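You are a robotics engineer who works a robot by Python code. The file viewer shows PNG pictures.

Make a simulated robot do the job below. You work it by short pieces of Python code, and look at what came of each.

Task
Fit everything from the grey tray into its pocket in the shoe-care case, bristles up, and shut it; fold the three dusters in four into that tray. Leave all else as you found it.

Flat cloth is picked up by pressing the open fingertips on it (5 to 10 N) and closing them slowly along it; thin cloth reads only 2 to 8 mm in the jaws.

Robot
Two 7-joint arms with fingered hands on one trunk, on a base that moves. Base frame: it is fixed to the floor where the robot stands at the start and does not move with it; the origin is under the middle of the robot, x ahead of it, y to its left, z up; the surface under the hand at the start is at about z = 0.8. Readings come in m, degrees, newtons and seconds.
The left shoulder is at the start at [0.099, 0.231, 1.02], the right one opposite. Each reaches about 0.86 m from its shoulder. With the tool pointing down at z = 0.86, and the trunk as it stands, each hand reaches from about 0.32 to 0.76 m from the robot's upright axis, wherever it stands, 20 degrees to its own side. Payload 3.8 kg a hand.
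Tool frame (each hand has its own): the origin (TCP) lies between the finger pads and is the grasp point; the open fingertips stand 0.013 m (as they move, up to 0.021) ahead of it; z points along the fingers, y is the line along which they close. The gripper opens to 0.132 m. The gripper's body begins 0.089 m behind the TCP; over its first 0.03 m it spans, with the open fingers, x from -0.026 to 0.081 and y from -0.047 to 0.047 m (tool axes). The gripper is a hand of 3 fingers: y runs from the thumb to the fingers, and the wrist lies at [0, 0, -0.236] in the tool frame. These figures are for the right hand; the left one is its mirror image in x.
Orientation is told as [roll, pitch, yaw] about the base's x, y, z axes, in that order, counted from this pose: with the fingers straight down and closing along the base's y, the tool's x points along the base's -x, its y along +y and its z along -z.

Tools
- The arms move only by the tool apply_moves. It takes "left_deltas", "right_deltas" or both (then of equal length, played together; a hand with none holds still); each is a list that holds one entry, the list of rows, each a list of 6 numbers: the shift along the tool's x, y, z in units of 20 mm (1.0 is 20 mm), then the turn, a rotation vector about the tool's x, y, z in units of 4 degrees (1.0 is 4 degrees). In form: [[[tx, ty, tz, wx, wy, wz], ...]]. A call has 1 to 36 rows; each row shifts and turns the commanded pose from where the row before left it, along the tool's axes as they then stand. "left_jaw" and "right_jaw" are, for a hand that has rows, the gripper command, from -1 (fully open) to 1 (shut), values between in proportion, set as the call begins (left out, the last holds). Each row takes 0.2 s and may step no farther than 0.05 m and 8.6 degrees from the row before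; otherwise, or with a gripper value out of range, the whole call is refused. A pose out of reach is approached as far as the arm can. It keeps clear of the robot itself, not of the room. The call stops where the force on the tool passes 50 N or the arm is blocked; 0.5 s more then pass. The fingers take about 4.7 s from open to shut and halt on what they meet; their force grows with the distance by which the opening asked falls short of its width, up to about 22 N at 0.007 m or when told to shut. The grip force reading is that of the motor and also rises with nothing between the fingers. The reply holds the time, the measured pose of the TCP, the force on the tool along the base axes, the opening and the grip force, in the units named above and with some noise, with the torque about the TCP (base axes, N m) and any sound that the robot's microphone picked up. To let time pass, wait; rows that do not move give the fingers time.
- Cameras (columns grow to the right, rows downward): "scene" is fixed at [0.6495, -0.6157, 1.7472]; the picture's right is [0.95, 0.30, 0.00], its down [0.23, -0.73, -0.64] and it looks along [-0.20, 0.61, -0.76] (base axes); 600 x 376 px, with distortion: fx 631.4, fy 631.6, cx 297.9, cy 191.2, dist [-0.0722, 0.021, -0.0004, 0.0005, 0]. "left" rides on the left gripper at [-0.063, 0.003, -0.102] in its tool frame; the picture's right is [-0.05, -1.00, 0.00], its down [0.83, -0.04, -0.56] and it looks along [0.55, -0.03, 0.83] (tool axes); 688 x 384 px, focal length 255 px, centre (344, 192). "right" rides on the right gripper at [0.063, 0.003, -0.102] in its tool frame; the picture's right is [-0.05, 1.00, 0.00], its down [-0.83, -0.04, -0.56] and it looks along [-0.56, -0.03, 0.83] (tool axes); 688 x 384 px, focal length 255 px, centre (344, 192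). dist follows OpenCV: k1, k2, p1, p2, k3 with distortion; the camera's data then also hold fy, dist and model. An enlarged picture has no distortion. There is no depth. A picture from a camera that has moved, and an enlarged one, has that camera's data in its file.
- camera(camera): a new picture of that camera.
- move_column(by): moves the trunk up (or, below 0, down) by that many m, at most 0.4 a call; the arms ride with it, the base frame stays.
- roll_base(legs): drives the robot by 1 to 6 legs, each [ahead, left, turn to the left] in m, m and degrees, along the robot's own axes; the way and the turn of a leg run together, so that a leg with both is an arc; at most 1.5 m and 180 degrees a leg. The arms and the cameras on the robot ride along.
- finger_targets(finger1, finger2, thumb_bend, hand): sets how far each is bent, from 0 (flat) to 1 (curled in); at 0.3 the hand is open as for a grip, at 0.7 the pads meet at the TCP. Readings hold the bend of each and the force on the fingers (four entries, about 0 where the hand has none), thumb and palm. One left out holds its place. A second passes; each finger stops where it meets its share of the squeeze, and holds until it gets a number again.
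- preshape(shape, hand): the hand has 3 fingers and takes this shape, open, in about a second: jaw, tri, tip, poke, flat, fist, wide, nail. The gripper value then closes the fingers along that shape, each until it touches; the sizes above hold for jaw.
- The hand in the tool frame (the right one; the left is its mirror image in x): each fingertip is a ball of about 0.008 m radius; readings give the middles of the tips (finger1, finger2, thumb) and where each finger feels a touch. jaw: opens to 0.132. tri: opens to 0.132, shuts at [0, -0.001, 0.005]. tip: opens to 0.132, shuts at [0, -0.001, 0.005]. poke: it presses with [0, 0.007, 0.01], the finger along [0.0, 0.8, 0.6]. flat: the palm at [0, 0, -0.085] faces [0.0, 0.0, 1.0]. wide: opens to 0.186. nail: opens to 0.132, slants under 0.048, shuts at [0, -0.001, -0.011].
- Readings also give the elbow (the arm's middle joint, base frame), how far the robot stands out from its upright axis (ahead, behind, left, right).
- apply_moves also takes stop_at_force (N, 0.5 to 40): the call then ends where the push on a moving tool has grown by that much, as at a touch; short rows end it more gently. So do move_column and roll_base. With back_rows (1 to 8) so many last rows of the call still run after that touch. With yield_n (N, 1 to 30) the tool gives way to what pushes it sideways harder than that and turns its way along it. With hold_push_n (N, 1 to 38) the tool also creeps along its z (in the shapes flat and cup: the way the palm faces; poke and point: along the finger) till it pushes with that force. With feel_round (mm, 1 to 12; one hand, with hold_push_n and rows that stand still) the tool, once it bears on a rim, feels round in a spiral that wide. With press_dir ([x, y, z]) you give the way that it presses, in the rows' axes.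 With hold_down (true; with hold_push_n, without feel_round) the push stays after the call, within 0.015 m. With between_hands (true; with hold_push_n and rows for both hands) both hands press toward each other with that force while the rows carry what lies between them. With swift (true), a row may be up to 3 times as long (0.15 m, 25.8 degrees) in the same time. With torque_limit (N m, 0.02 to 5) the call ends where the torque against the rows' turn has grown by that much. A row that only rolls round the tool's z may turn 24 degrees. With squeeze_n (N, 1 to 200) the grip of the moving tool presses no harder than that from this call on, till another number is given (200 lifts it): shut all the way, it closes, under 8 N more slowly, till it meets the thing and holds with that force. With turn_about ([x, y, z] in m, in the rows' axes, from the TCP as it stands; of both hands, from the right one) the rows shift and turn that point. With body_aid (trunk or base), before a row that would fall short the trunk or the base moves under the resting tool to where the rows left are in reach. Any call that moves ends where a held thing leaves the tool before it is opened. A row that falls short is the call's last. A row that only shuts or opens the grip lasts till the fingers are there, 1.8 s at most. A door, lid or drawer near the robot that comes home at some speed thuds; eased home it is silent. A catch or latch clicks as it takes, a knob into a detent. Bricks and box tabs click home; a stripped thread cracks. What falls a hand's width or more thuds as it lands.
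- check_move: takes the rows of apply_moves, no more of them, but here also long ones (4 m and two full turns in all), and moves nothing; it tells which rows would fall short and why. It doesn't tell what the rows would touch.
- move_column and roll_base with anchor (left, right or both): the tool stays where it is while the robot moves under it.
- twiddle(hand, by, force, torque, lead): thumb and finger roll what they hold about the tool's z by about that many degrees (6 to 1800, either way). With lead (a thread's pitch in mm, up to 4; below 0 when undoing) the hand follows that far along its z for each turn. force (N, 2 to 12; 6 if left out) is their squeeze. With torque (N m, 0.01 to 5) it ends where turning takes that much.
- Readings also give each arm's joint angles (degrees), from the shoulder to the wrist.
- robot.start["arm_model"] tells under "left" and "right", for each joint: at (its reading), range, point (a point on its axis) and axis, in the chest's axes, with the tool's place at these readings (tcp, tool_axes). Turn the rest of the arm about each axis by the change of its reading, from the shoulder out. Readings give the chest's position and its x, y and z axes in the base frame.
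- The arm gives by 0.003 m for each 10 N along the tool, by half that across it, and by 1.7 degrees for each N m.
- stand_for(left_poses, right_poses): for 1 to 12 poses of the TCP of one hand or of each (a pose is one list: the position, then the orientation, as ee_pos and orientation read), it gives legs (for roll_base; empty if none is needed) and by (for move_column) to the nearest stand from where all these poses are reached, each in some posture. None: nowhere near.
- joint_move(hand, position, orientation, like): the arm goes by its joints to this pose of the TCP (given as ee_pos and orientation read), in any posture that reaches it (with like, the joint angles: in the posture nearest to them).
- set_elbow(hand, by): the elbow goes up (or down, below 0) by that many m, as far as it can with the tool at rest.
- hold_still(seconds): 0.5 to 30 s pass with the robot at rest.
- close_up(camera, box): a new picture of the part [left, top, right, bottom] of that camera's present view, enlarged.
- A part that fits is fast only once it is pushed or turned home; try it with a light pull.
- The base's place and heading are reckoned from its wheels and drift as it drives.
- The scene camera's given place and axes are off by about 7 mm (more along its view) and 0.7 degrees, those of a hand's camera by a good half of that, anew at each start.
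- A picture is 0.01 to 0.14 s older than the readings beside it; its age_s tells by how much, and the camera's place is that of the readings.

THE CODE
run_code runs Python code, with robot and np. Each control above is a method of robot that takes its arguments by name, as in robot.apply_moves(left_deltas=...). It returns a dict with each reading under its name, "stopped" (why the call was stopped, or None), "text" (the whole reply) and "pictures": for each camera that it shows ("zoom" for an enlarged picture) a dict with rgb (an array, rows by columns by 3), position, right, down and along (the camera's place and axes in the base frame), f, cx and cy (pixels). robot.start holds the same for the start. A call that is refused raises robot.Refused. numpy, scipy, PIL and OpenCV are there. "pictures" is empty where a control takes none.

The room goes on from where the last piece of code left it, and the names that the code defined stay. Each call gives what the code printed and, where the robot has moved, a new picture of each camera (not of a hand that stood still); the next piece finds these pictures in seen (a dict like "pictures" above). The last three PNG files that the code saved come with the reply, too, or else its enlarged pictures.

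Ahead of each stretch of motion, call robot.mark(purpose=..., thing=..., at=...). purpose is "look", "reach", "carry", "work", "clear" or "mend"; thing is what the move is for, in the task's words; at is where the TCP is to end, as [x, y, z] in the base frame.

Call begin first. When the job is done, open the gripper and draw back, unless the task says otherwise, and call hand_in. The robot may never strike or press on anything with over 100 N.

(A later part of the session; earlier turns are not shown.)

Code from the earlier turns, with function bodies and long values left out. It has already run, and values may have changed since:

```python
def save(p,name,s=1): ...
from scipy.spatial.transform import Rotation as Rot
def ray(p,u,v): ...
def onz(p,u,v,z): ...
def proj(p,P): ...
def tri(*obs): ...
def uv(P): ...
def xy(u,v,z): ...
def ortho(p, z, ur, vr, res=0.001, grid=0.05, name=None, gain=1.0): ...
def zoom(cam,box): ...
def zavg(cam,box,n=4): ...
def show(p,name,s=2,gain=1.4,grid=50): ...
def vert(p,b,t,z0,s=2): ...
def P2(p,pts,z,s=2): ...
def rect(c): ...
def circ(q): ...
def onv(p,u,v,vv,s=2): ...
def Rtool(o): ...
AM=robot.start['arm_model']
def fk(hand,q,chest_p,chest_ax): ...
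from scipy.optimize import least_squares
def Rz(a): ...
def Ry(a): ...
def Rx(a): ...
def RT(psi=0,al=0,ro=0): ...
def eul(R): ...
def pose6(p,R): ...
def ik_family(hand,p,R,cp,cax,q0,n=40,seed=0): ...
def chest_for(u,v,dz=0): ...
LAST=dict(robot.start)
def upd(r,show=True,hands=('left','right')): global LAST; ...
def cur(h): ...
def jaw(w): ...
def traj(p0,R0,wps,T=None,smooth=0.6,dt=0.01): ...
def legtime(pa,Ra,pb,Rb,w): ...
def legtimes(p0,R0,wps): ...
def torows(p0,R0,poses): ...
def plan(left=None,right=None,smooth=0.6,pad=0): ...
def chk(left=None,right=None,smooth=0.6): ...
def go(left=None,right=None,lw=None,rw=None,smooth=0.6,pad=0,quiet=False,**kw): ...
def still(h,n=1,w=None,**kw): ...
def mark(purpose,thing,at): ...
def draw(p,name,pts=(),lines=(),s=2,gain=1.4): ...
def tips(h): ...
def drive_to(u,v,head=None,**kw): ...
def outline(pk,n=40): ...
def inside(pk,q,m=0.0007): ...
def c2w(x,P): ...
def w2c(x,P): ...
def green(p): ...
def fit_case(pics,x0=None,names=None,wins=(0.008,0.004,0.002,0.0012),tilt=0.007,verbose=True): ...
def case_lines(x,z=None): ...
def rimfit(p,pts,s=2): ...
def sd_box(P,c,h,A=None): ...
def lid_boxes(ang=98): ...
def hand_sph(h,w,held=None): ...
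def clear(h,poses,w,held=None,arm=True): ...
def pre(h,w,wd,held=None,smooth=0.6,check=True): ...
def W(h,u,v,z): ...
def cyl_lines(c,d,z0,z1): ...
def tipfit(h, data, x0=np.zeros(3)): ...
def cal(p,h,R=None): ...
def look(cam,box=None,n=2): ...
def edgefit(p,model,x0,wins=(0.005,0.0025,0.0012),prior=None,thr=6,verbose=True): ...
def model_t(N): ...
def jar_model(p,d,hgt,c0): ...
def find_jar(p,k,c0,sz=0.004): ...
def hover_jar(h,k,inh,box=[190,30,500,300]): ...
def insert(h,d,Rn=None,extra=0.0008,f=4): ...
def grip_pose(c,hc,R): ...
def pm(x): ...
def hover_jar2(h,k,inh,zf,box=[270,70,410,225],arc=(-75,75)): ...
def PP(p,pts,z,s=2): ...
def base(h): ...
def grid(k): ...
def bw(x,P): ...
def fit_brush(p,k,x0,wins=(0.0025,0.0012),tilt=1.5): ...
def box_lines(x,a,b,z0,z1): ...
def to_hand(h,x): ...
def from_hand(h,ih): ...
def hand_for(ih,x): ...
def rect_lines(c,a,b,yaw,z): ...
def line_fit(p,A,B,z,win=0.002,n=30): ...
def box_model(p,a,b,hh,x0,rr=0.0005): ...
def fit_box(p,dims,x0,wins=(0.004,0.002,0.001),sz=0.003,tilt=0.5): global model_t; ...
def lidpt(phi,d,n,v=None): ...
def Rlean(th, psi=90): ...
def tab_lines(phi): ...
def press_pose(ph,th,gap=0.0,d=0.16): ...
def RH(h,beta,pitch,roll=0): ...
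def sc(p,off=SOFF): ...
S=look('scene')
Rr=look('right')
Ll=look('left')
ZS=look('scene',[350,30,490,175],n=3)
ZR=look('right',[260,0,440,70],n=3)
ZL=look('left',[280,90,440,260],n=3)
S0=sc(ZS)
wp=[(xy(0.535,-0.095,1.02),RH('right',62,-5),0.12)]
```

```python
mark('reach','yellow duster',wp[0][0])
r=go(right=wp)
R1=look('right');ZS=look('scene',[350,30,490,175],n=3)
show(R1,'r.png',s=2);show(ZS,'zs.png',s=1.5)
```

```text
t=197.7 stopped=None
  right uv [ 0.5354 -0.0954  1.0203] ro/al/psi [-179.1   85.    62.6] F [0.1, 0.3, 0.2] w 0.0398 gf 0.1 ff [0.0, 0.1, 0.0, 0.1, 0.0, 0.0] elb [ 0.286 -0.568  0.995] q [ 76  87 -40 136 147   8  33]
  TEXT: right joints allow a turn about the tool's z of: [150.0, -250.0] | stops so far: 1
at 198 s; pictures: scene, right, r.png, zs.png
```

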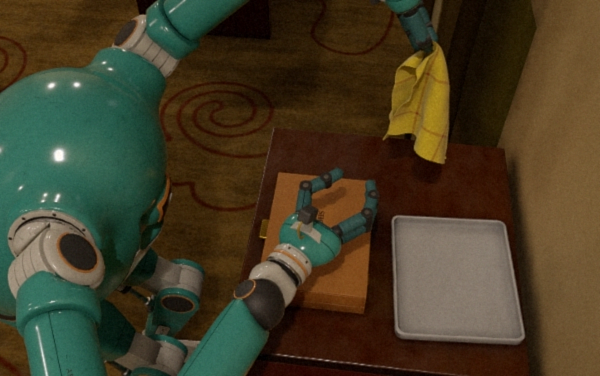

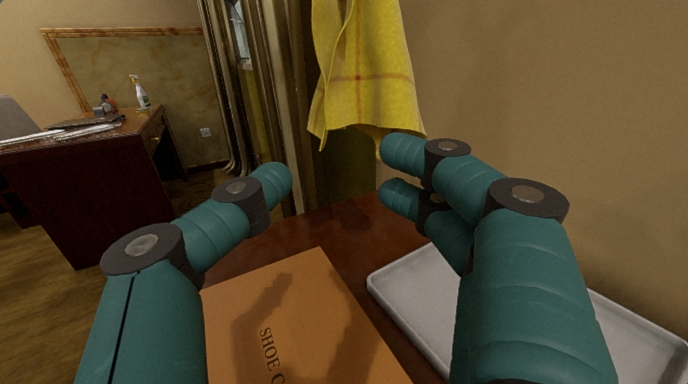

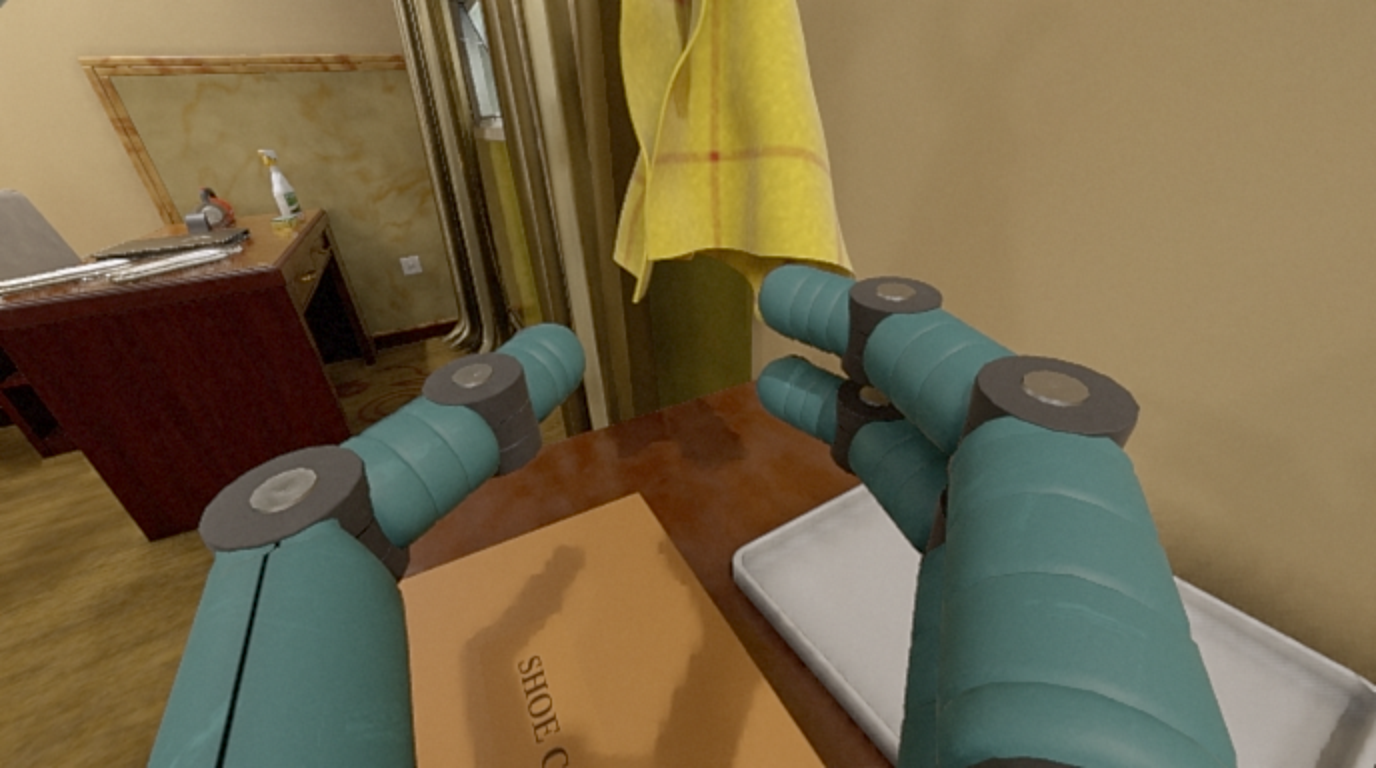

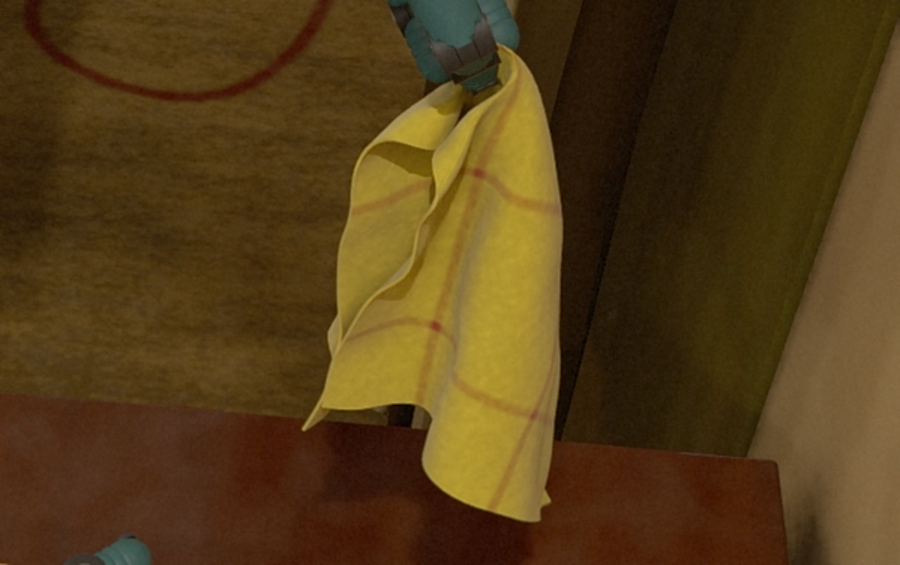

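```python
ZR=look('right',[270,30,450,170],n=3)
show(ZR,'zr.png',s=2)
ZS2=look('scene',[365,100,445,160],n=3)
show(ZS2,'zs2.png',s=2)
```

```text
at 198 s; pictures: zr.png, zs2.png
```

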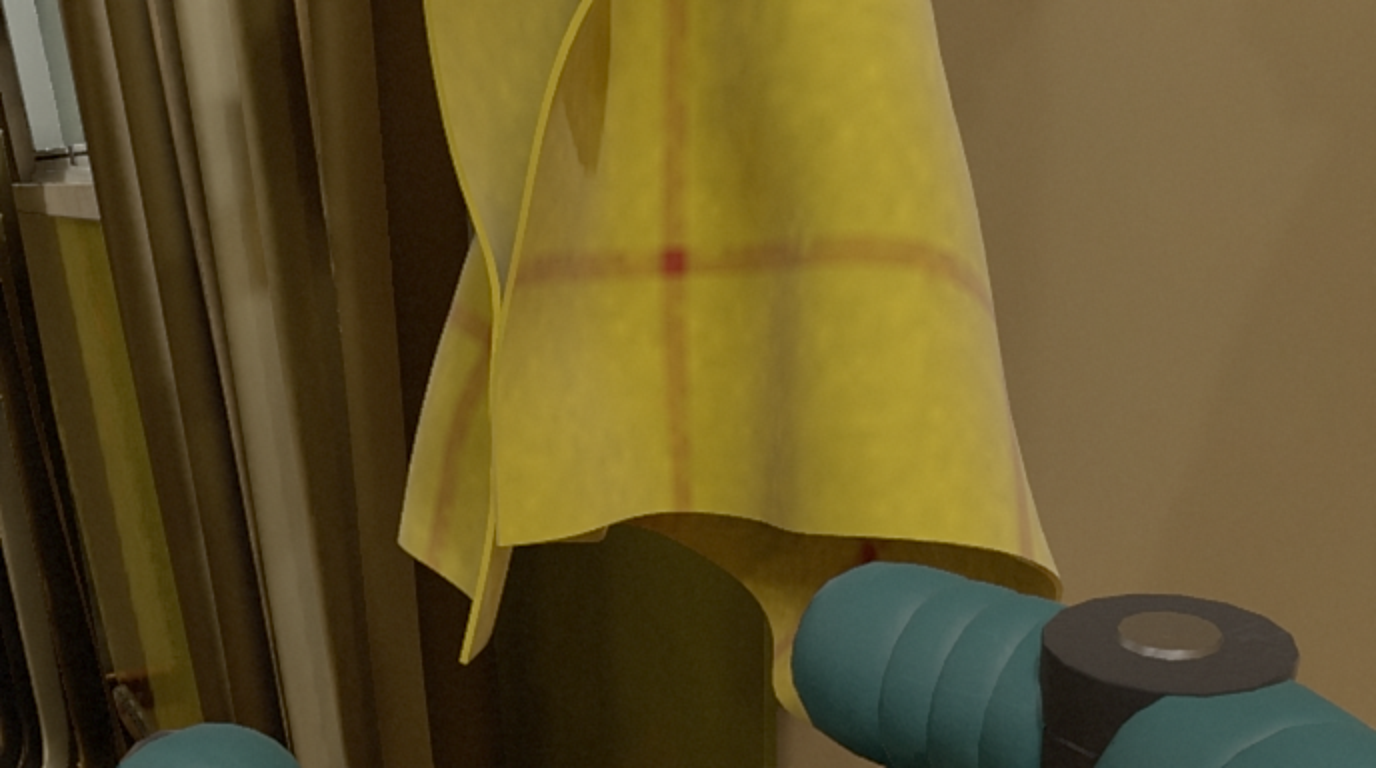

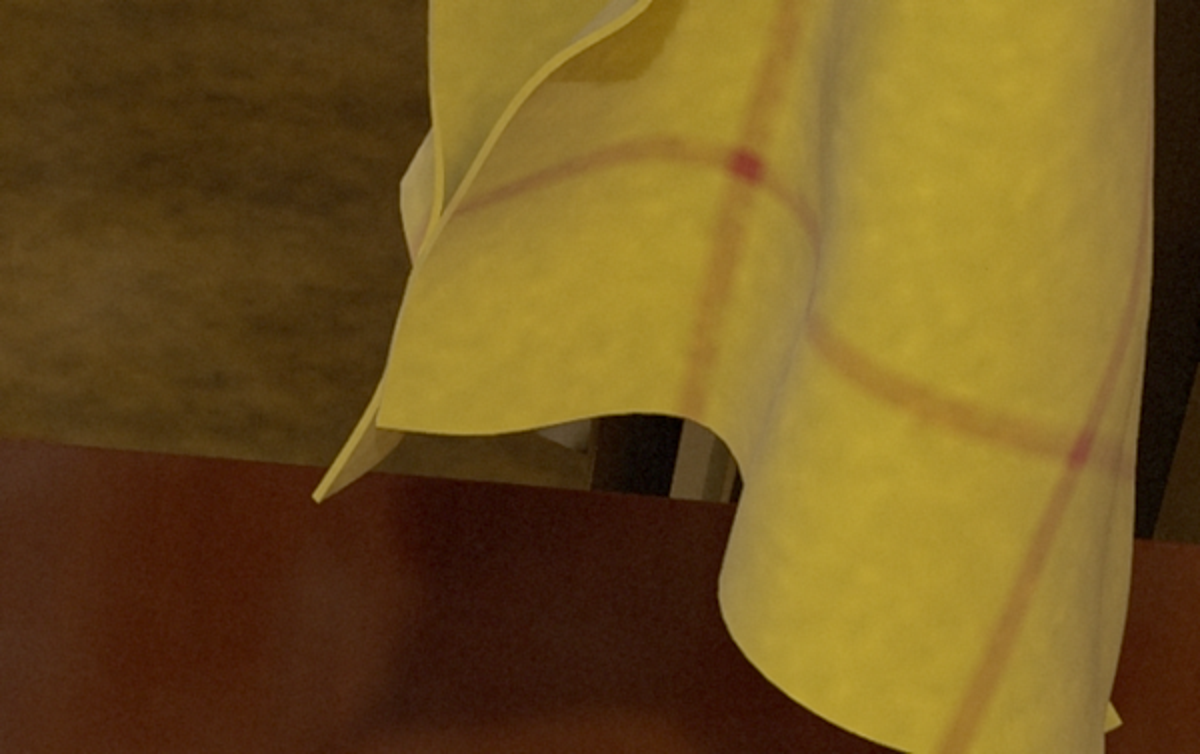

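```python
S2=sc(ZS2)
def T2(a,b,pa=None,pb=None):
    X,e=tri((pa or S2,a[0]/2,a[1]/2),(pb or ZR,b[0]/2,b[1]/2));return np.round(uv(X),4),e
for n,a,b in [('rear corner',(316,498),(464,662)),('front corner',(378,426),(498,545)),('cross',(745,165),(675,262)),('stripe bottom',(693,418),(684,513)),('stripe edge',(450,213),(513,278)),('fold left',(402,183),(399,542))]:
    print(n,*T2(a,b))
```

```text
rear corner [0.58   0.0403 0.9872] [0.0011, 0.0011]
front corner [0.5861 0.0331 1.009 ] [0.0007, 0.0007]
cross [0.6289 0.0445 1.0499] [0.0013, 0.0013]
stripe bottom [0.6282 0.042  1.0063] [0.0013, 0.0013]
stripe edge [0.591  0.0296 1.0512] [0.0009, 0.0009]
fold left [0.5889 0.0943 0.9964] [0.0011, 0.0011]
at 198 s; pictures: none, as the robot has not moved
```

```python
def curve3(pa,A,pb,B,sa=2,sb=2):
    A=np.array(A,float);t=np.linspace(0,len(A)-1,200);Ad=np.c_[np.interp(t,np.arange(len(A)),A[:,0]),np.interp(t,np.arange(len(A)),A[:,1])]
    out=[]
    for b in B:
        res=[tri((pa,a[0]/sa,a[1]/sa),(pb,b[0]/sb,b[1]/sb)) for a in Ad]
        e=[]
        for a in Ad:
            o1,d1=ray(pa,a[0]/sa,a[1]/sa);o2,d2=ray(pb,b[0]/sb,b[1]/sb);n=np.cross(d1,d2);e.append(abs((o2-o1)@n)/np.linalg.norm(n))
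        i=int(np.argmin(e));out.append(list(np.round(uv(res[i][0]),4))+[round(e[i],4),round(t[i],2)])
    return np.array(out)
S1=sc(ZS)
fe=[(324,402),(331,365),(342,338),(365,302),(408,262),(421,225),(437,192),(435,155),(465,115)]
re_=[(304,429),(324,395),(339,335),(337,280),(345,235),(355,175),(365,150)]
print('front');print(curve3(S1,fe,R1,[(652,262),(647,215),(655,155),(665,105),(678,62),(697,30),(703,2)],1.5,2))
print('rear');print(curve3(S1,re_,R1,[(636,301),(647,215),(645,160),(632,115),(622,60),(620,20)],1.5,2))
print('bottom');print(curve3(S2,[(378,426),(460,434),(560,423),(640,412),(693,418),(730,445),(743,480),(720,590),(760,670),(890,752)],ZR,[(498,545),(560,538),(620,520),(684,513),(790,530),(900,538),(1020,558)]))
```

```text
front
[[ 0.5879  0.037   1.007   0.003   0.    ]
 [ 0.5867  0.0317  1.0293  0.      0.72  ]
 [ 0.5873  0.0192  1.0546  0.0001  1.49  ]
 [ 0.6064  0.0465  1.0725  0.      3.58  ]
 [ 0.6127  0.0435  1.0885  0.      4.18  ]
 [ 0.5826 -0.0286  1.0913  0.0001  0.96  ]
 [ 0.5827 -0.0325  1.0974  0.      1.13  ]]
rear
[[0.5802 0.0404 0.9874 0.0002 0.    ]
 [0.5867 0.0316 1.0293 0.     1.33  ]
 [0.5882 0.032  1.052  0.0001 1.99  ]
 [0.5857 0.0358 1.0695 0.     2.68  ]
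 [0.5849 0.0392 1.0894 0.0001 3.56  ]
 [0.5848 0.0367 1.1023 0.0001 4.01  ]]
bottom
[[ 0.5875  0.0346  1.0081  0.0001  0.18  ]
 [ 0.6007  0.0372  1.0066  0.      1.31  ]
 [ 0.6154  0.0417  1.0066  0.      2.53  ]
 [ 0.6296  0.0423  1.0054  0.      4.43  ]
 [ 0.631   0.0092  1.0086  0.0001  7.01  ]
 [ 0.6407 -0.0084  1.0092  0.0001  8.28  ]
 [ 0.6539 -0.0191  1.0076  0.0053  9.    ]]
at 198 s; pictures: none, as the robot has not moved
```

```python
wp=[(xy(0.580,-0.015,1.085),RH('right',40,-5),0.12)]
cm=chk(right=wp)
if 'every row' in cm['text']:
    mark('reach','yellow duster',xy(0.607,0.036,1.03))
    r=go(right=wp,rw=0.03)
    R2=look('right');ZS=look('scene',[350,30,490,175],n=3);ZR2=look('right',[250,40,450,260],n=3)
    show(R2,'r.png',s=2);show(ZS,'zs.png',s=2);show(ZR2,'zr.png',s=2)
    print(uv(tips('right')))
```

```text
8 rows: right hand would fall short: row 7 (row 7: joint 1, 5 at its end (1 is at the shoulder); short by 0.005 m and 1.0 degrees; another posture of the arm reaches the last pose; with body_aid the robot looks for a place from which the rows are in reach)
right fingertips at the last pose, as now bent (base frame): [[0.597, 0.075, 1.097], [0.599, 0.077, 1.073], [0.553, 0.112, 1.085]]
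at 198 s; pictures: scene
```

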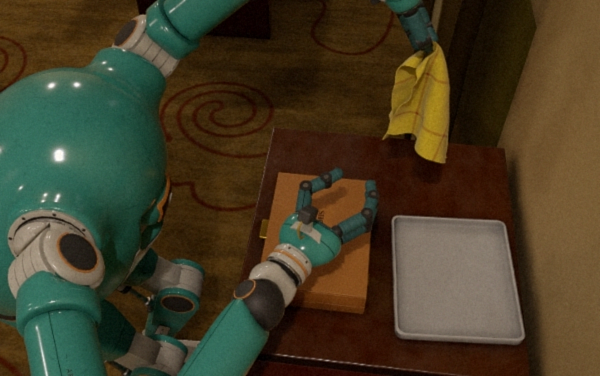

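```python
am=robot.start['arm_model']
for hh in ('left','right'):
    print(hh,[ (j['range']) for j in am[hh]['joints']] if 'joints' in am[hh] else am[hh])
print(LAST['left_joint angles'],LAST['right_joint angles'],uv(LAST['chest position']),LAST['chest axes'])
```

```text
left {'at': [155.68, 79.09, -88.73, 107.13, -56.26, 101.24, -27.01], 'range': [[-66.0, 170.0], [-23.0, 147.0], [-147.0, 147.0], [2.0, 144.0], [-164.0, 164.0], [-115.0, 115.0], [-172.0, 172.0]], 'point': [[0.02, 0.1739, 0.0], [0.0284, 0.2314, 0.0372], [0.0472, 0.3006, 0.1021], [0.1011, 0.4418, 0.2723], [0.1353, 0.3731, 0.336], [0.1901, 0.197, 0.4193], [0.2199, 0.1967, 0.373]], 'axis': [[0.0, -0.9553, -0.2955], [-0.9112, -0.1217, 0.3935], [-0.194, -0.7159, -0.6707], [0.9191, 0.1065, -0.3794], [-0.2707, 0.8703, -0.4114], [0.7486, 0.459, 0.4784], [-0.5409, 0.0055, 0.8411]], 'slides': [False, False, False, False, False, False, False], 'tcp': [0.3179, 0.1957, 0.2205], 'tool_axes': [[-0.8411, -0.0054, -0.5408], [-0.0015, 1.0, -0.0075], [0.5409, -0.0055, -0.8411]]}
right {'at': [139.25, 81.23, -75.43, 123.26, 119.12, -96.73, -14.99], 'range': [[-66.0, 170.0], [-23.0, 147.0], [-147.0, 147.0], [2.0, 144.0], [-164.0, 164.0], [-115.0, 115.0], [-172.0, 172.0]], 'point': [[0.02, -0.1739, 0.0], [0.0333, -0.2323, 0.0342], [0.0609, -0.3059, 0.0906], [0.1366, -0.4585, 0.2416], [0.1649, -0.3755, 0.289], [0.1971, -0.1813, 0.3363], [0.2262, -0.1815, 0.2896]], 'axis': [[0.0, -0.9553, 0.2955], [0.7576, -0.1929, -0.6236], [0.2857, -0.761, 0.5825], [-0.8808, 0.0309, 0.4724], [0.159, 0.9592, 0.2337], [0.8182, -0.2605, 0.5125], [0.5301, -0.0034, -0.848]], 'slides': [False, False, False, False, False, False, False], 'tcp': [0.3224, -0.1821, 0.1359], 'tool_axes': [[-0.848, 0.0019, -0.5301], [0.0034, 1.0, -0.0019], [0.5301, -0.0034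, -0.848]]}
[159.4, 46.8, -73.4, 64.9, -89.2, 112.4, -24.5] [76.2, 87.3, -40.4, 135.7, 147.3, 7.8, 32.7] [ 0.0944 -0.0438  1.0061] [[0.8323, 0.1503, -0.5335], [-0.1777, 0.9841, 0.0], [0.525, 0.0948, 0.8458]]
at 198 s; pictures: none, as the robot has not moved
```

```python
def fam(h,p,R,q0=None,flip=False,ezs=(0.85,0.9,0.95,1.0,1.05,1.1,1.15,1.2,1.25),cp=None):
    q0=np.array(LAST[h+'_joint angles'] if q0 is None else q0,float).copy()
    cp=LAST['chest position'] if cp is None else cp;cax=LAST['chest axes']
    if flip:
        q0[4]=(q0[4]+360)%360-180;q0[5]=-q0[5];q0[6]=(q0[6]+360)%360-180
    lo,hi=np.array(AM[h]['range']).T
    for ez in ezs:
        def res(q):
            pp,RR,pts=fk(h,q,cp,cax)
            return np.r_[(pp-p)*100,Rot.from_matrix(RR.T@R).as_rotvec()*20,(pts[3][2]-ez)*2]
        s=least_squares(res,np.clip(q0,lo+1,hi-1),bounds=(lo,hi),max_nfev=80)
        pp,RR,pts=fk(h,s.x,cp,cax)
        if np.linalg.norm(s.fun[:6])<0.15 and abs(pts[3][2]-ez)<0.03: print('   ',np.round(s.x).astype(int),np.round(uv(pts[3]),2))
for n,p,R in [('entry40',xy(0.58,-0.015,1.085),RH('right',40,-5)),('entry55',xy(0.58,-0.015,1.085),RH('right',55,0)),('pinch40',xy(0.607,0.036,1.03),RH('right',40,-10)),('hang',xy(0.55,-0.1,1.2),RT(-90,30)),('lay',xy(0.55,-0.17,0.88),RT(-90,20))]:
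    for fl in (False,True):
        print(n,fl);fam('right',p,R,flip=fl)
```

```text
entry40 False
entry40 True
    [ 123   69  -74  136    4  -56 -172] [ 0.4  -0.47  1.08]
    [ 129   70  -82  136    1  -55 -167] [ 0.39 -0.46  1.1 ]
    [ 144   70  -99  136   -4  -56 -154] [ 0.38 -0.45  1.15]
    [ 159   66 -117  136   -9  -57 -140] [ 0.36 -0.43  1.2 ]
    [ 170   61 -130  136  -13  -59 -128] [ 0.34 -0.4   1.24]
entry55 False
    [ 149   77 -105  129  164   26   39] [ 0.35 -0.48  1.16]
    [ 163   73 -123  129  150   30   58] [ 0.33 -0.46  1.2 ]
    [ 170   70 -132  129  144   33   68] [ 0.33 -0.45  1.22]
entry55 True
    [ 128   77  -80  129    6  -25 -170] [ 0.36 -0.5   1.1 ]
    [ 146   77 -102  129  -13  -26 -145] [ 0.35 -0.48  1.15]
    [ 163   73 -123  129  -30  -30 -122] [ 0.33 -0.46  1.2 ]
    [ 170   70 -132  129  -36  -33 -112] [ 0.33 -0.45  1.22]
pinch40 False
    [112  55 -75 127 164  58  10] [ 0.44 -0.41  1.01]
    [122  56 -87 127 162  61  20] [ 0.44 -0.41  1.05]
    [ 133   55 -100  127  161   64   31] [ 0.43 -0.39  1.1 ]
    [ 145   52 -114  126  160   68   43] [ 0.42 -0.37  1.15]
    [ 157   45 -128  126  160   73   56] [ 0.4  -0.32  1.2 ]
    [ 170   32 -144  125  164   79   75] [ 0.37 -0.25  1.25]
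pinch40 True
    [ 111   54  -74  127  -16  -58 -171] [ 0.44 -0.41  1.  ]
    [ 122   56  -87  127  -18  -61 -160] [ 0.44 -0.41  1.05]
    [ 133   55 -100  127  -19  -64 -149] [ 0.43 -0.39  1.1 ]
    [ 145   52 -114  126  -20  -68 -137] [ 0.42 -0.37  1.15]
    [ 157   45 -128  126  -20  -73 -124] [ 0.4  -0.32  1.2 ]
    [ 170   32 -144  125  -16  -79 -105] [ 0.37 -0.25  1.25]
hang False
    [ 144   49  -41   60  112 -115   65] [ 0.42 -0.35  1.17]
    [ 151   54  -61   60  126 -107   61] [ 0.39 -0.37  1.2 ]
    [168  57 -97  61 148 -96  49] [ 0.35 -0.37  1.25]
hang True
    [ 144   49  -41   60  -68  115 -114] [ 0.42 -0.35  1.17]
    [ 151   54  -61   61  -54  107 -119] [ 0.39 -0.37  1.2 ]
    [ 168   57  -97   61  -32   96 -131] [ 0.35 -0.37  1.25]
lay False
    [  88   48  -17  105   87 -115   65] [ 0.41 -0.43  0.91]
    [  93   58  -29  105   95 -103   65] [ 0.4  -0.46  0.95]
    [101  67 -44 106 102 -92  64] [ 0.39 -0.48  1.  ]
    [113  73 -62 106 109 -82  61] [ 0.38 -0.49  1.05]
    [129  76 -84 106 116 -72  57] [ 0.37 -0.49  1.1 ]
    [ 146   75 -107  106  125  -63   50] [ 0.36 -0.48  1.15]
    [ 162   69 -129  106  138  -54   41] [ 0.35 -0.45  1.2 ]
    [ 170   63 -143  105  149  -48   32] [ 0.34 -0.42  1.23]
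lay True
    [  88   48  -17  105  -93  115 -115] [ 0.41 -0.43  0.91]
    [  93   58  -29  105  -85  103 -115] [ 0.4  -0.46  0.95]
    [ 101   67  -44  106  -78   92 -116] [ 0.39 -0.48  1.  ]
    [ 113   73  -62  106  -71   82 -119] [ 0.38 -0.49  1.05]
    [ 129   76  -84  106  -64   72 -123] [ 0.37 -0.49  1.1 ]
    [ 146   75 -107  106  -55   63 -129] [ 0.36 -0.48  1.15]
    [ 162   69 -129  106  -42   54 -139] [ 0.35 -0.45  1.2 ]
    [ 170   63 -143  105  -31   48 -148] [ 0.34 -0.42  1.23]
at 198 s; pictures: none, as the robot has not moved
```

```python
wl=[(xy(0.60,0.06,1.19),RT(45,-28),0.08,25)]
wr=[(xy(0.565,-0.045,1.085),RH('right',70,-5),0.10)]
cm=chk(left=wl,right=wr)
fam('left',wl[0][0],wl[0][1],ezs=(1.1,1.15,1.2,1.25,1.3))
fam('right',wr[0][0],wr[0][1])
print(uv(LAST['left_elbow']))
```

```text
9 rows: every row is in reach
left fingertips at the last pose, as now bent (base frame): [[0.584, 0.181, 1.19], [0.571, 0.161, 1.183], [0.586, 0.165, 1.187]]
right fingertips at the last pose, as now bent (base frame): [[0.592, 0.057, 1.097], [0.592, 0.059, 1.073], [0.536, 0.066, 1.085]]
    [170  40 -96  56 -77 115  -2] [0.35 0.19 1.26]
    [ 75  47  -9 121  83 -42  86] [ 0.37 -0.44  0.85]
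    [ 79  59 -19 121  88 -29  88] [ 0.37 -0.49  0.9 ]
    [ 85  69 -30 122  94 -18  87] [ 0.36 -0.51  0.95]
    [ 94  76 -44 122 109  -7  77] [ 0.35 -0.53  1.  ]
    [102  80 -55 123 164  -2  24] [ 0.35 -0.53  1.03]
[0.3824 0.233  1.2312]
at 198 s; pictures: scene
```

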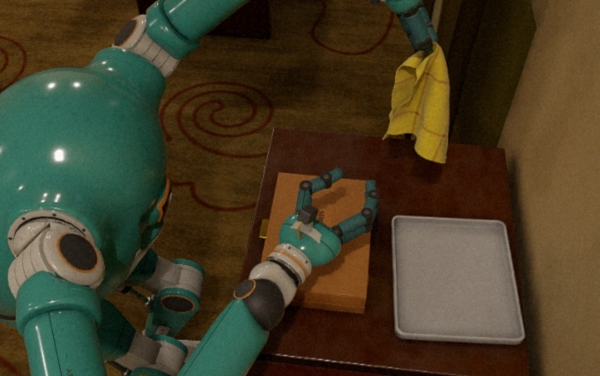

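```python
wl=[(xy(0.60,0.06,1.17),RT(45,-28),0.08,25)]
wr=[(xy(0.563,-0.04,1.065),RH('right',72,-3),0.10)]
cm=chk(left=wl,right=wr)
if 'every row' in cm['text']:
    mark('reach','yellow duster',xy(0.595,0.04,1.01))
    r=go(left=wl,right=wr,rw=0.03,pad=2)
    R2=look('right');ZS=look('scene',[335,35,475,180],n=3);ZR2=look('right',[250,40,450,260],n=3)
    show(R2,'r.png',s=2);show(ZS,'zs.png',s=2);show(ZR2,'zr.png',s=2)
    print(uv(tips('right')))
```

```text
9 rows: every row is in reach
left fingertips at the last pose, as now bent (base frame): [[0.584, 0.181, 1.171], [0.571, 0.161, 1.163], [0.586, 0.165, 1.167]]
right fingertips at the last pose, as now bent (base frame): [[0.589, 0.063, 1.077], [0.59, 0.064, 1.053], [0.533, 0.07, 1.065]]
t=200.6 stopped=None
  left uv [0.6001 0.0607 1.1699] ro/al/psi [  0.1 -27.8  45.1] F [-0.4, 0.4, -0.1] w 0.0 gf 15.5 ff [0.0, 0.1, 0.0, 0.1, 0.0, 0.1] elb [0.365 0.204 1.254] q [167  42 -92  62 -79 115   2]
  right uv [ 0.563  -0.0404  1.0651] ro/al/psi [177.7  86.9  69.7] F [0.1, -0.2, -0.1] w 0.0293 gf 0.1 ff [0.0, 0.0, 0.0, 0.0, 0.1, 0.0] elb [ 0.35  -0.526  1.01 ] q [ 97  78 -51 122 141  -6  45]
  TEXT: left joints allow a turn about the tool's z of: [170.0, -170.0] | right joints allow a turn about the tool's z of: [150.0, -250.0] | stops so far: 1
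[[ 0.5859  0.5869  0.5417]
 [-0.0423 -0.0411 -0.0287]
 [ 0.538   0.0696  1.0653]]
at 201 s; pictures: scene, right, left, r.png, zs.png, zr.png
```

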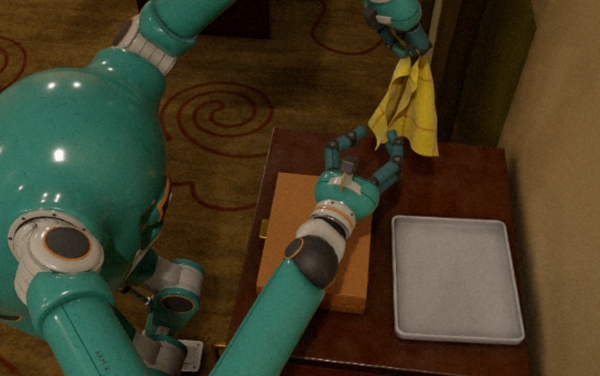

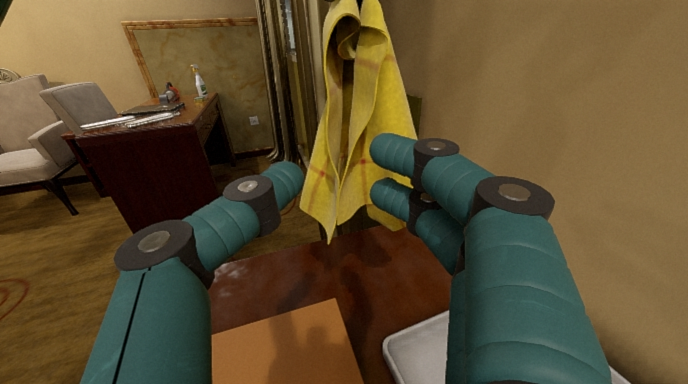

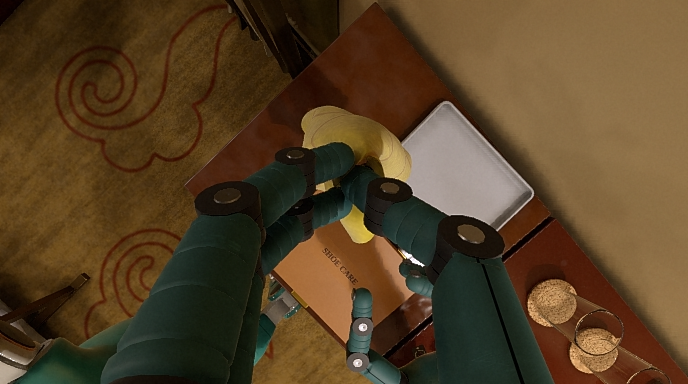

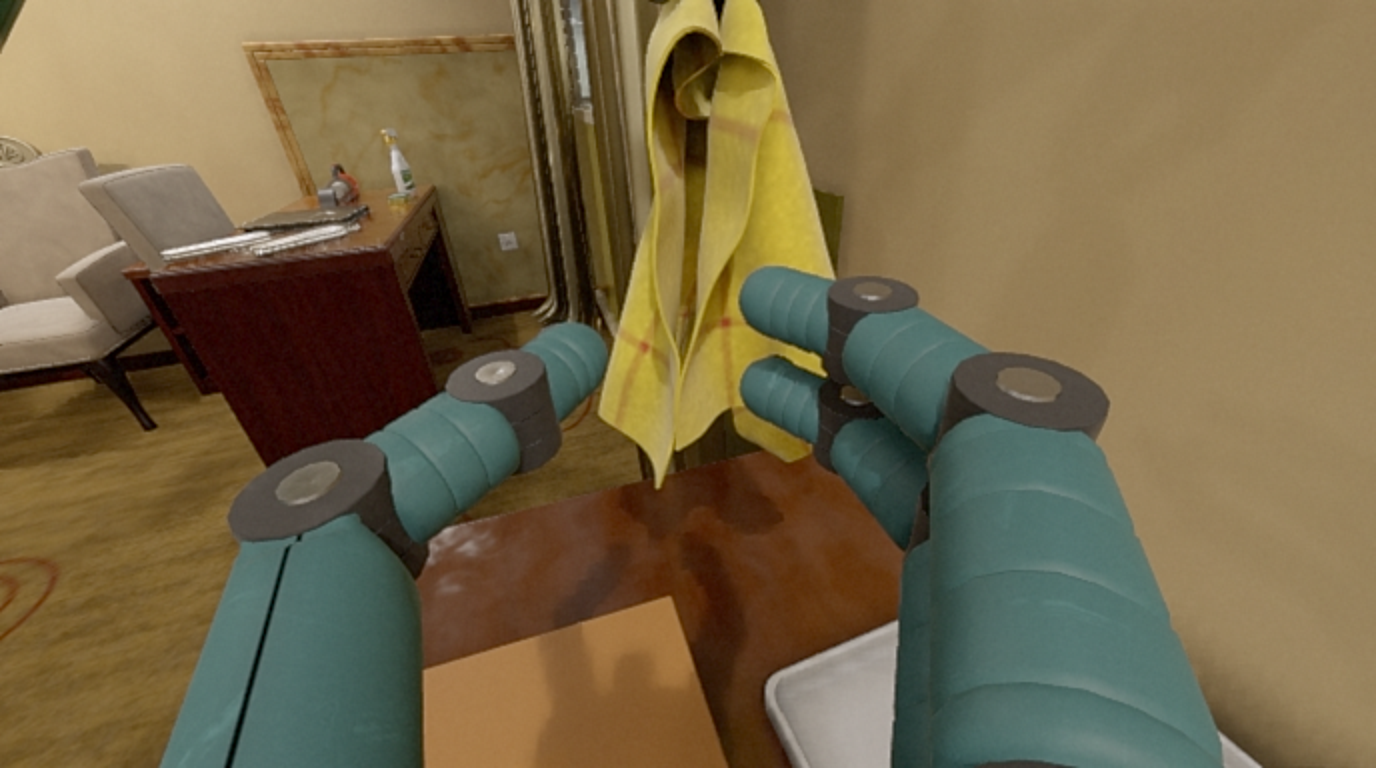

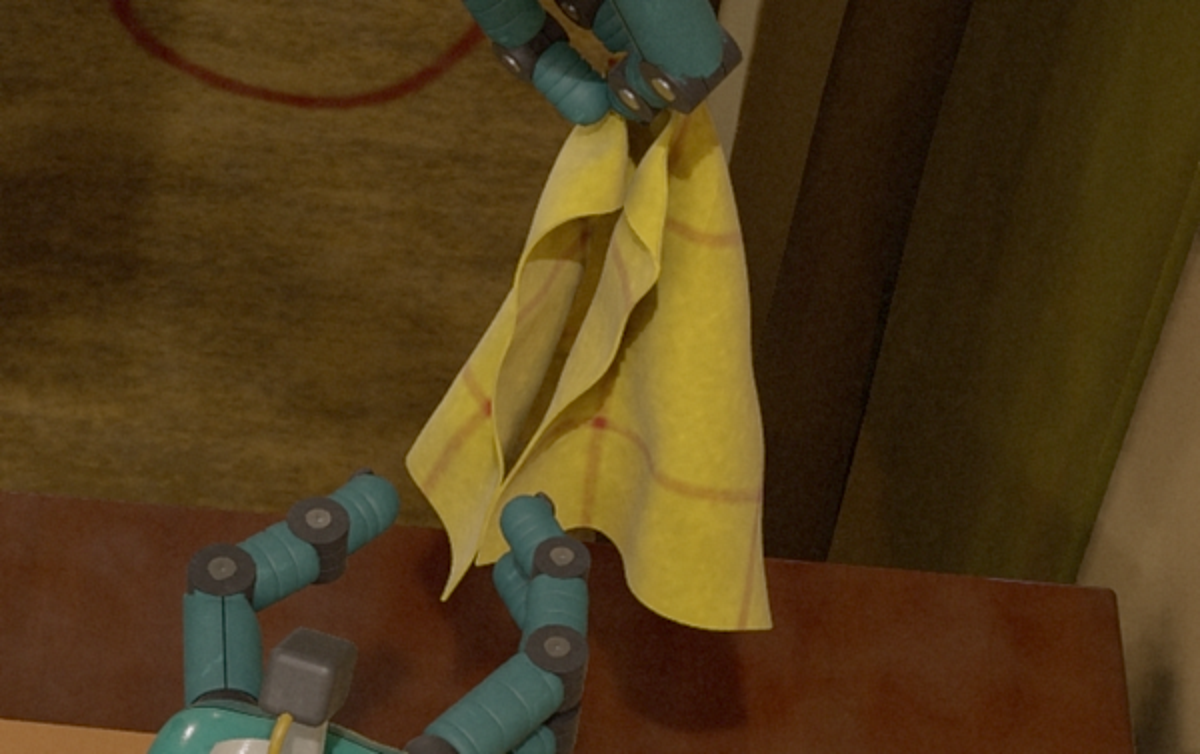

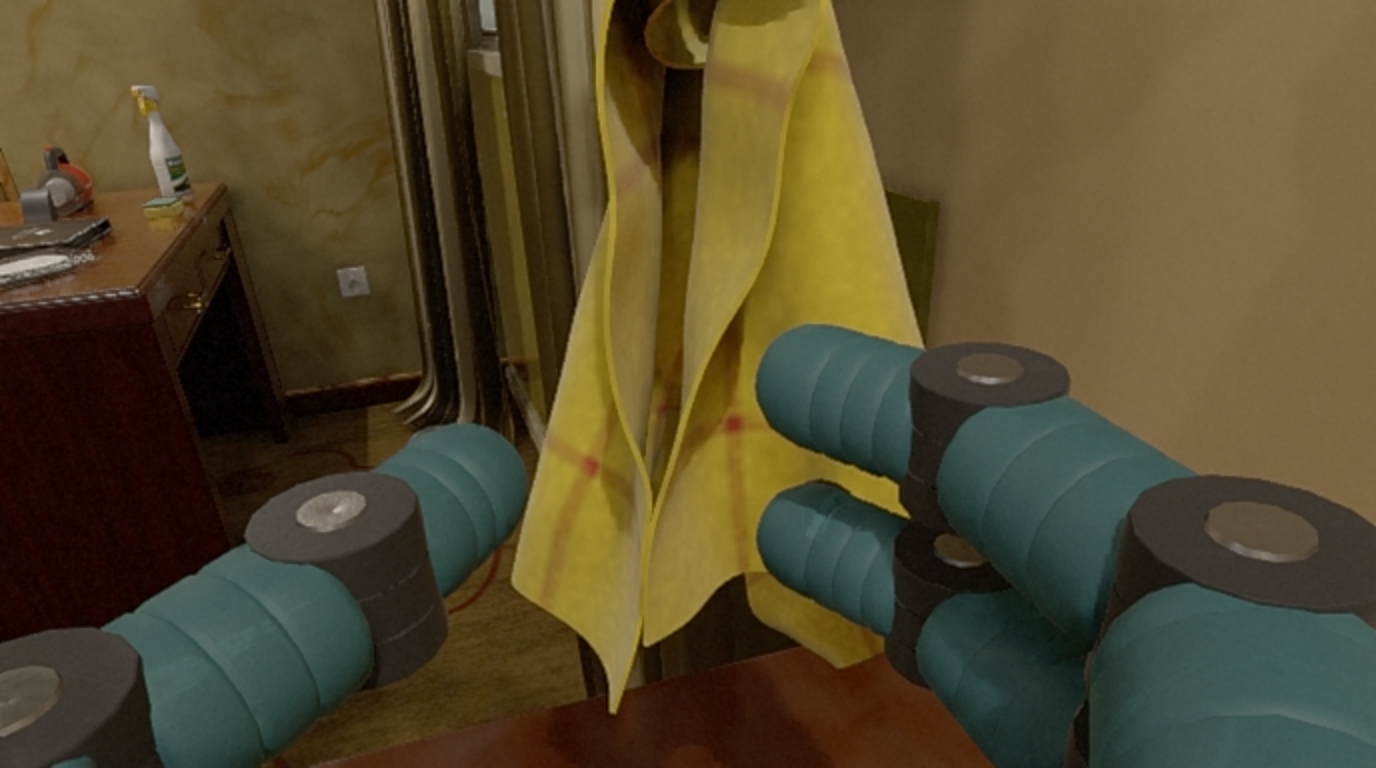

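```python
S2=sc(ZS);ZR=ZR2
for n,a,b in [('rear corner',(443,600),(612,712)),('front corner',(477,565),(645,645)),('cross F',(598,423),(734,424)),('cross R',(487,408),(591,466)),('F mid stripe end',(630,305),(790,100)),('R mid stripe end',(516,325),(614,195)),('meet',(502,490),(651,520)),('stripe bottom',(590,527),(742,573)),('fold left',(406,463),(513,582))]:
    print(n,*T2(a,b))
print(curve3(S2,[(477,565),(490,510),(520,460),(550,415),(610,365),(630,305),(660,270),(668,190)],ZR,[(645,645),(655,520),(685,410),(720,335),(760,270),(780,190),(790,100),(825,20)]))
print(curve3(S2,[(443,600),(475,560),(502,480),(495,420),(500,380),(516,325),(516,280),(535,240)],ZR,[(612,712),(640,620),(650,500),(620,410),(608,330),(612,200),(602,80)]))
p,R=cur('right');print(uv(p),[np.round(uv(t),4) for t in tips('right')])
```

```text
rear corner [0.5701 0.039  0.9603] [0.0014, 0.0014]
front corner [0.5794 0.0347 0.9829] [0.0013, 0.0013]
cross F [0.6132 0.0598 1.0267] [0.0017, 0.0017]
cross R [0.5785 0.0789 1.0123] [0.0015, 0.0015]
F mid stripe end [0.6132 0.0285 1.104 ] [0.0014, 0.0014]
R mid stripe end [0.5803 0.0327 1.0896] [0.0005, 0.0005]
meet [0.5839 0.0364 1.0166] [0.0008, 0.0008]
stripe bottom [0.6161 0.0606 0.9795] [0.0012, 0.0012]
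fold left [0.5541 0.0951 0.9695] [0.001, 0.001]
[[ 0.5794  0.0347  0.9829  0.0025  0.    ]
 [ 0.5785  0.0104  1.0312  0.0001  0.91  ]
 [ 0.5831  0.0021  1.0574  0.      1.72  ]
 [ 0.5807 -0.0231  1.079   0.      1.62  ]
 [ 0.5769 -0.0465  1.094   0.      1.27  ]
 [ 0.5799 -0.0449  1.1019  0.      1.72  ]
 [ 0.6099  0.0184  1.1044  0.      4.61  ]
 [ 0.5896 -0.0346  1.1174  0.      3.06  ]]
[[0.5701 0.039  0.9603 0.0028 0.    ]
 [0.5773 0.0252 0.9967 0.     1.02  ]
 [0.5809 0.0221 1.0294 0.0002 1.83  ]
 [0.5784 0.0321 1.0466 0.0001 2.81  ]
 [0.5774 0.0328 1.0639 0.     3.8   ]
 [0.5788 0.0265 1.0898 0.     4.75  ]
 [0.5779 0.0235 1.1095 0.0001 5.66  ]]
[ 0.563  -0.0404  1.0651] [array([ 0.5859, -0.0423,  1.0773]), array([ 0.5869, -0.0411,  1.0539]), array([ 0.5417, -0.0287,  1.0653])]
at 201 s; pictures: none, as the robot has not moved
```

```python
def from_thumb(P,R,w): return P+R@np.array([0,w/2+0.009,-0.004])
Ra=RH('right',74,-8);w=0.02
wr=[(from_thumb(xy(0.592,0.010,1.077),Ra,w),Ra,0.10),(from_thumb(xy(0.594,0.050,1.072),Ra,w),Ra,0.05)]
cm=chk(right=wr)
if 'every row' in cm['text']:
    r=go(right=wr,rw=w,pad=1)
    ZS=look('scene',[335,35,475,180],n=2);ZR=look('right',[250,20,450,260],n=2)
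    show(ZS,'zs.png',s=2);show(ZR,'zr.png',s=2)
    print([np.round(uv(t),4) for t in tips('right')])
```

```text
11 rows: every row is in reach
right fingertips at the last pose, as now bent (base frame): [[0.617, 0.153, 1.084], [0.618, 0.156, 1.06], [0.57, 0.157, 1.072]]
t=203.4 stopped=None
  right uv [0.6114 0.041  1.0708] ro/al/psi [-179.    82.4   75. ] F [0.3, 0.1, 0.1] w 0.0195 gf 0.1 ff [0.0, 0.1, 0.1, 0.1, 0.0, 0.1] elb [ 0.416 -0.446  0.98 ] q [102  59 -54 106 136  -6  43]
  TEXT: right joints allow a turn about the tool's z of: [150.0, -240.0] | stops so far: 1
[array([0.6302, 0.0401, 1.0836]), array([0.6314, 0.0421, 1.0587]), array([0.5946, 0.0503, 1.0713])]
at 204 s; pictures: scene, right, zs.png, zr.png
```

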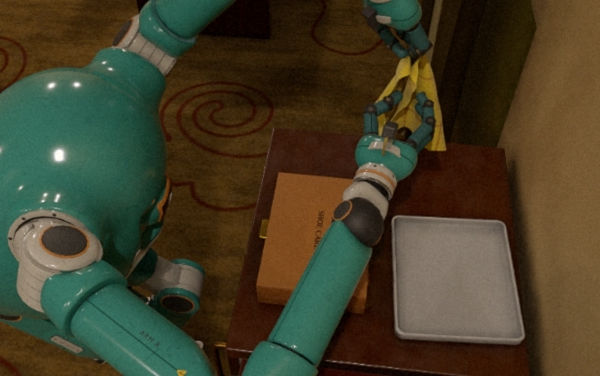

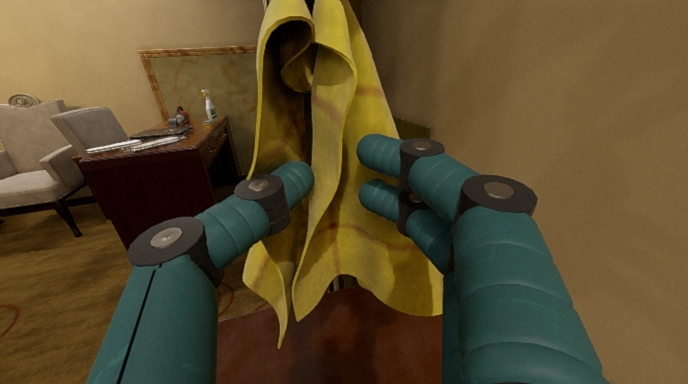

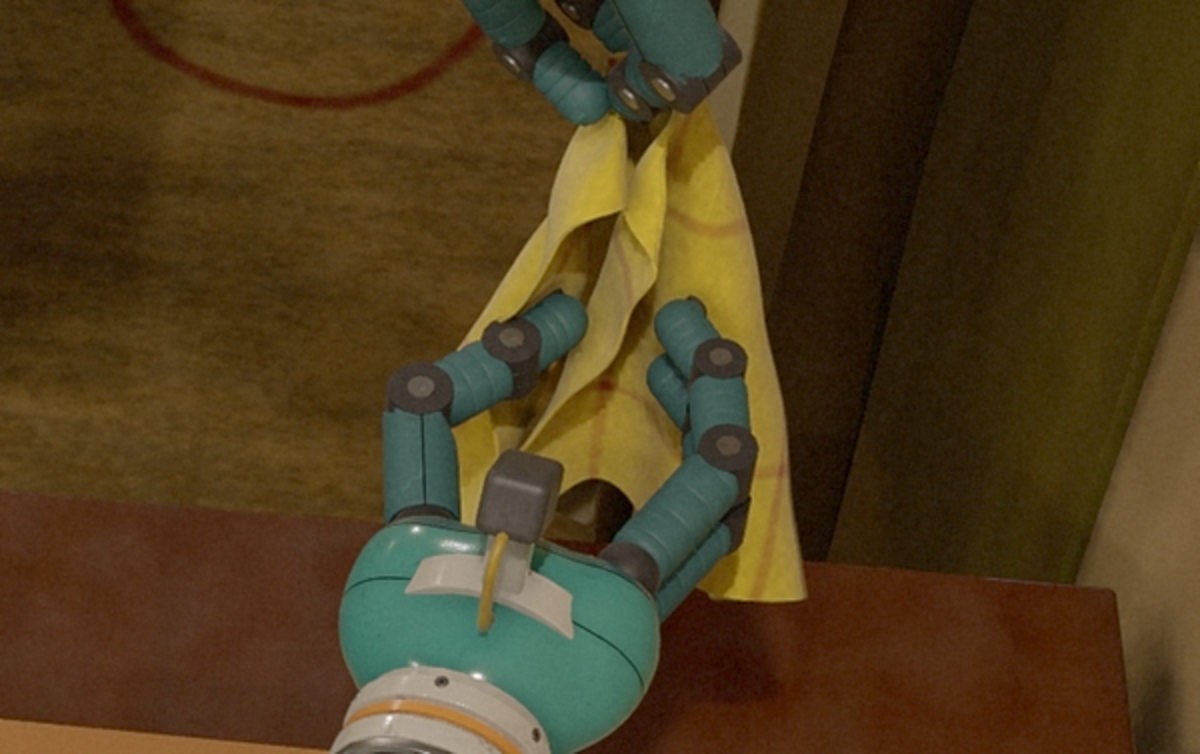

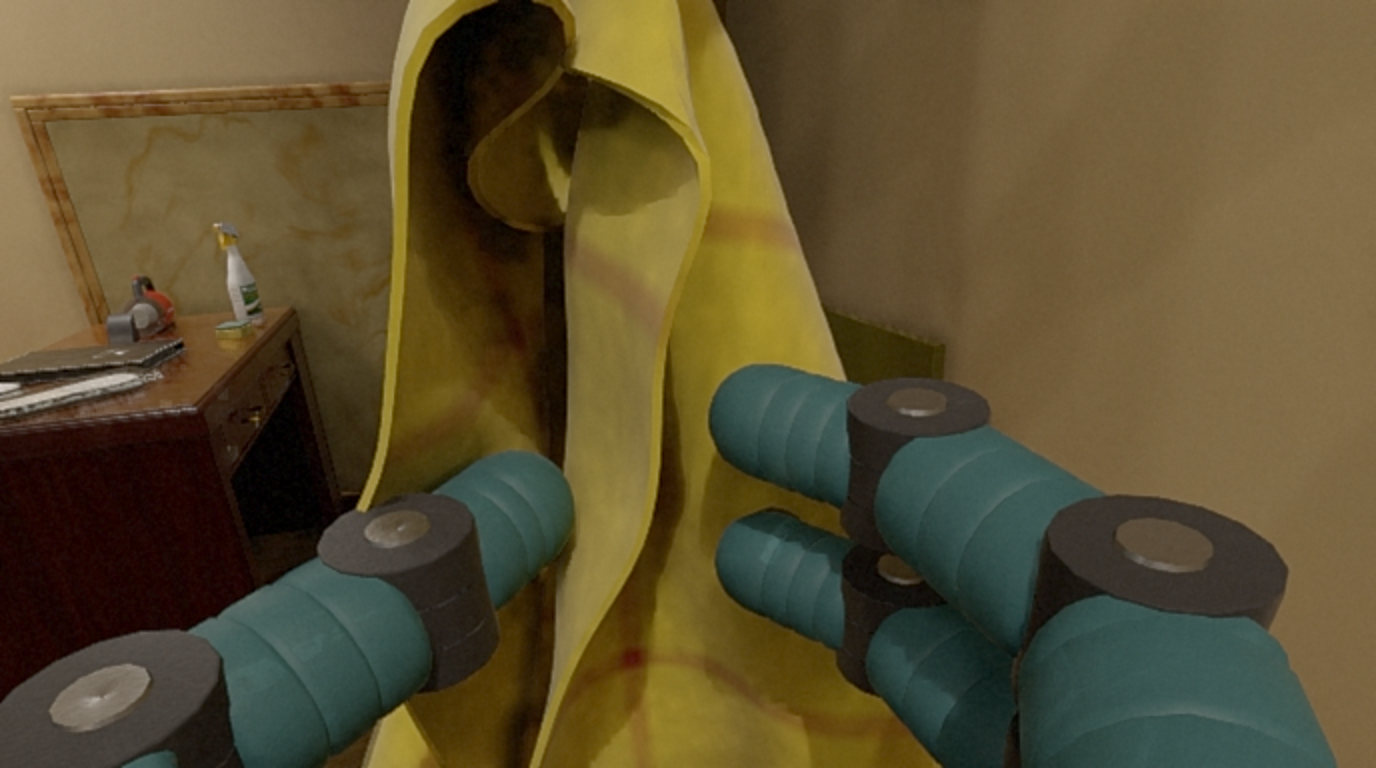

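```python
S2=sc(ZS);R3=look('right')
print(T2((605,385),(632,657)))
o,d=ray(R3,297,320)
print([np.round(uv(o+d*(z-o[2])/d[2]),4).tolist() for z in (0.98,0.984,0.988)])
o,d=ray(R3,279,348)
print([np.round(uv(o+d*(z-o[2])/d[2]),4).tolist() for z in (0.958,0.962,0.966)])
print(T2((600,480),(2*340,2*275),pb=R3))
show(R3,'r.png')
```

```text
(array([0.616, 0.09 , 1.017]), [0.001, 0.001])
[[0.5825, 0.0501, 0.98], [0.5827, 0.0468, 0.984], [0.5829, 0.0436, 0.988]]
[[0.5681, 0.0511, 0.958], [0.5686, 0.0483, 0.962], [0.5692, 0.0455, 0.966]]
(array([0.6169, 0.0751, 0.9859]), [0.0023, 0.0023])
at 205 s; pictures: r.png
```

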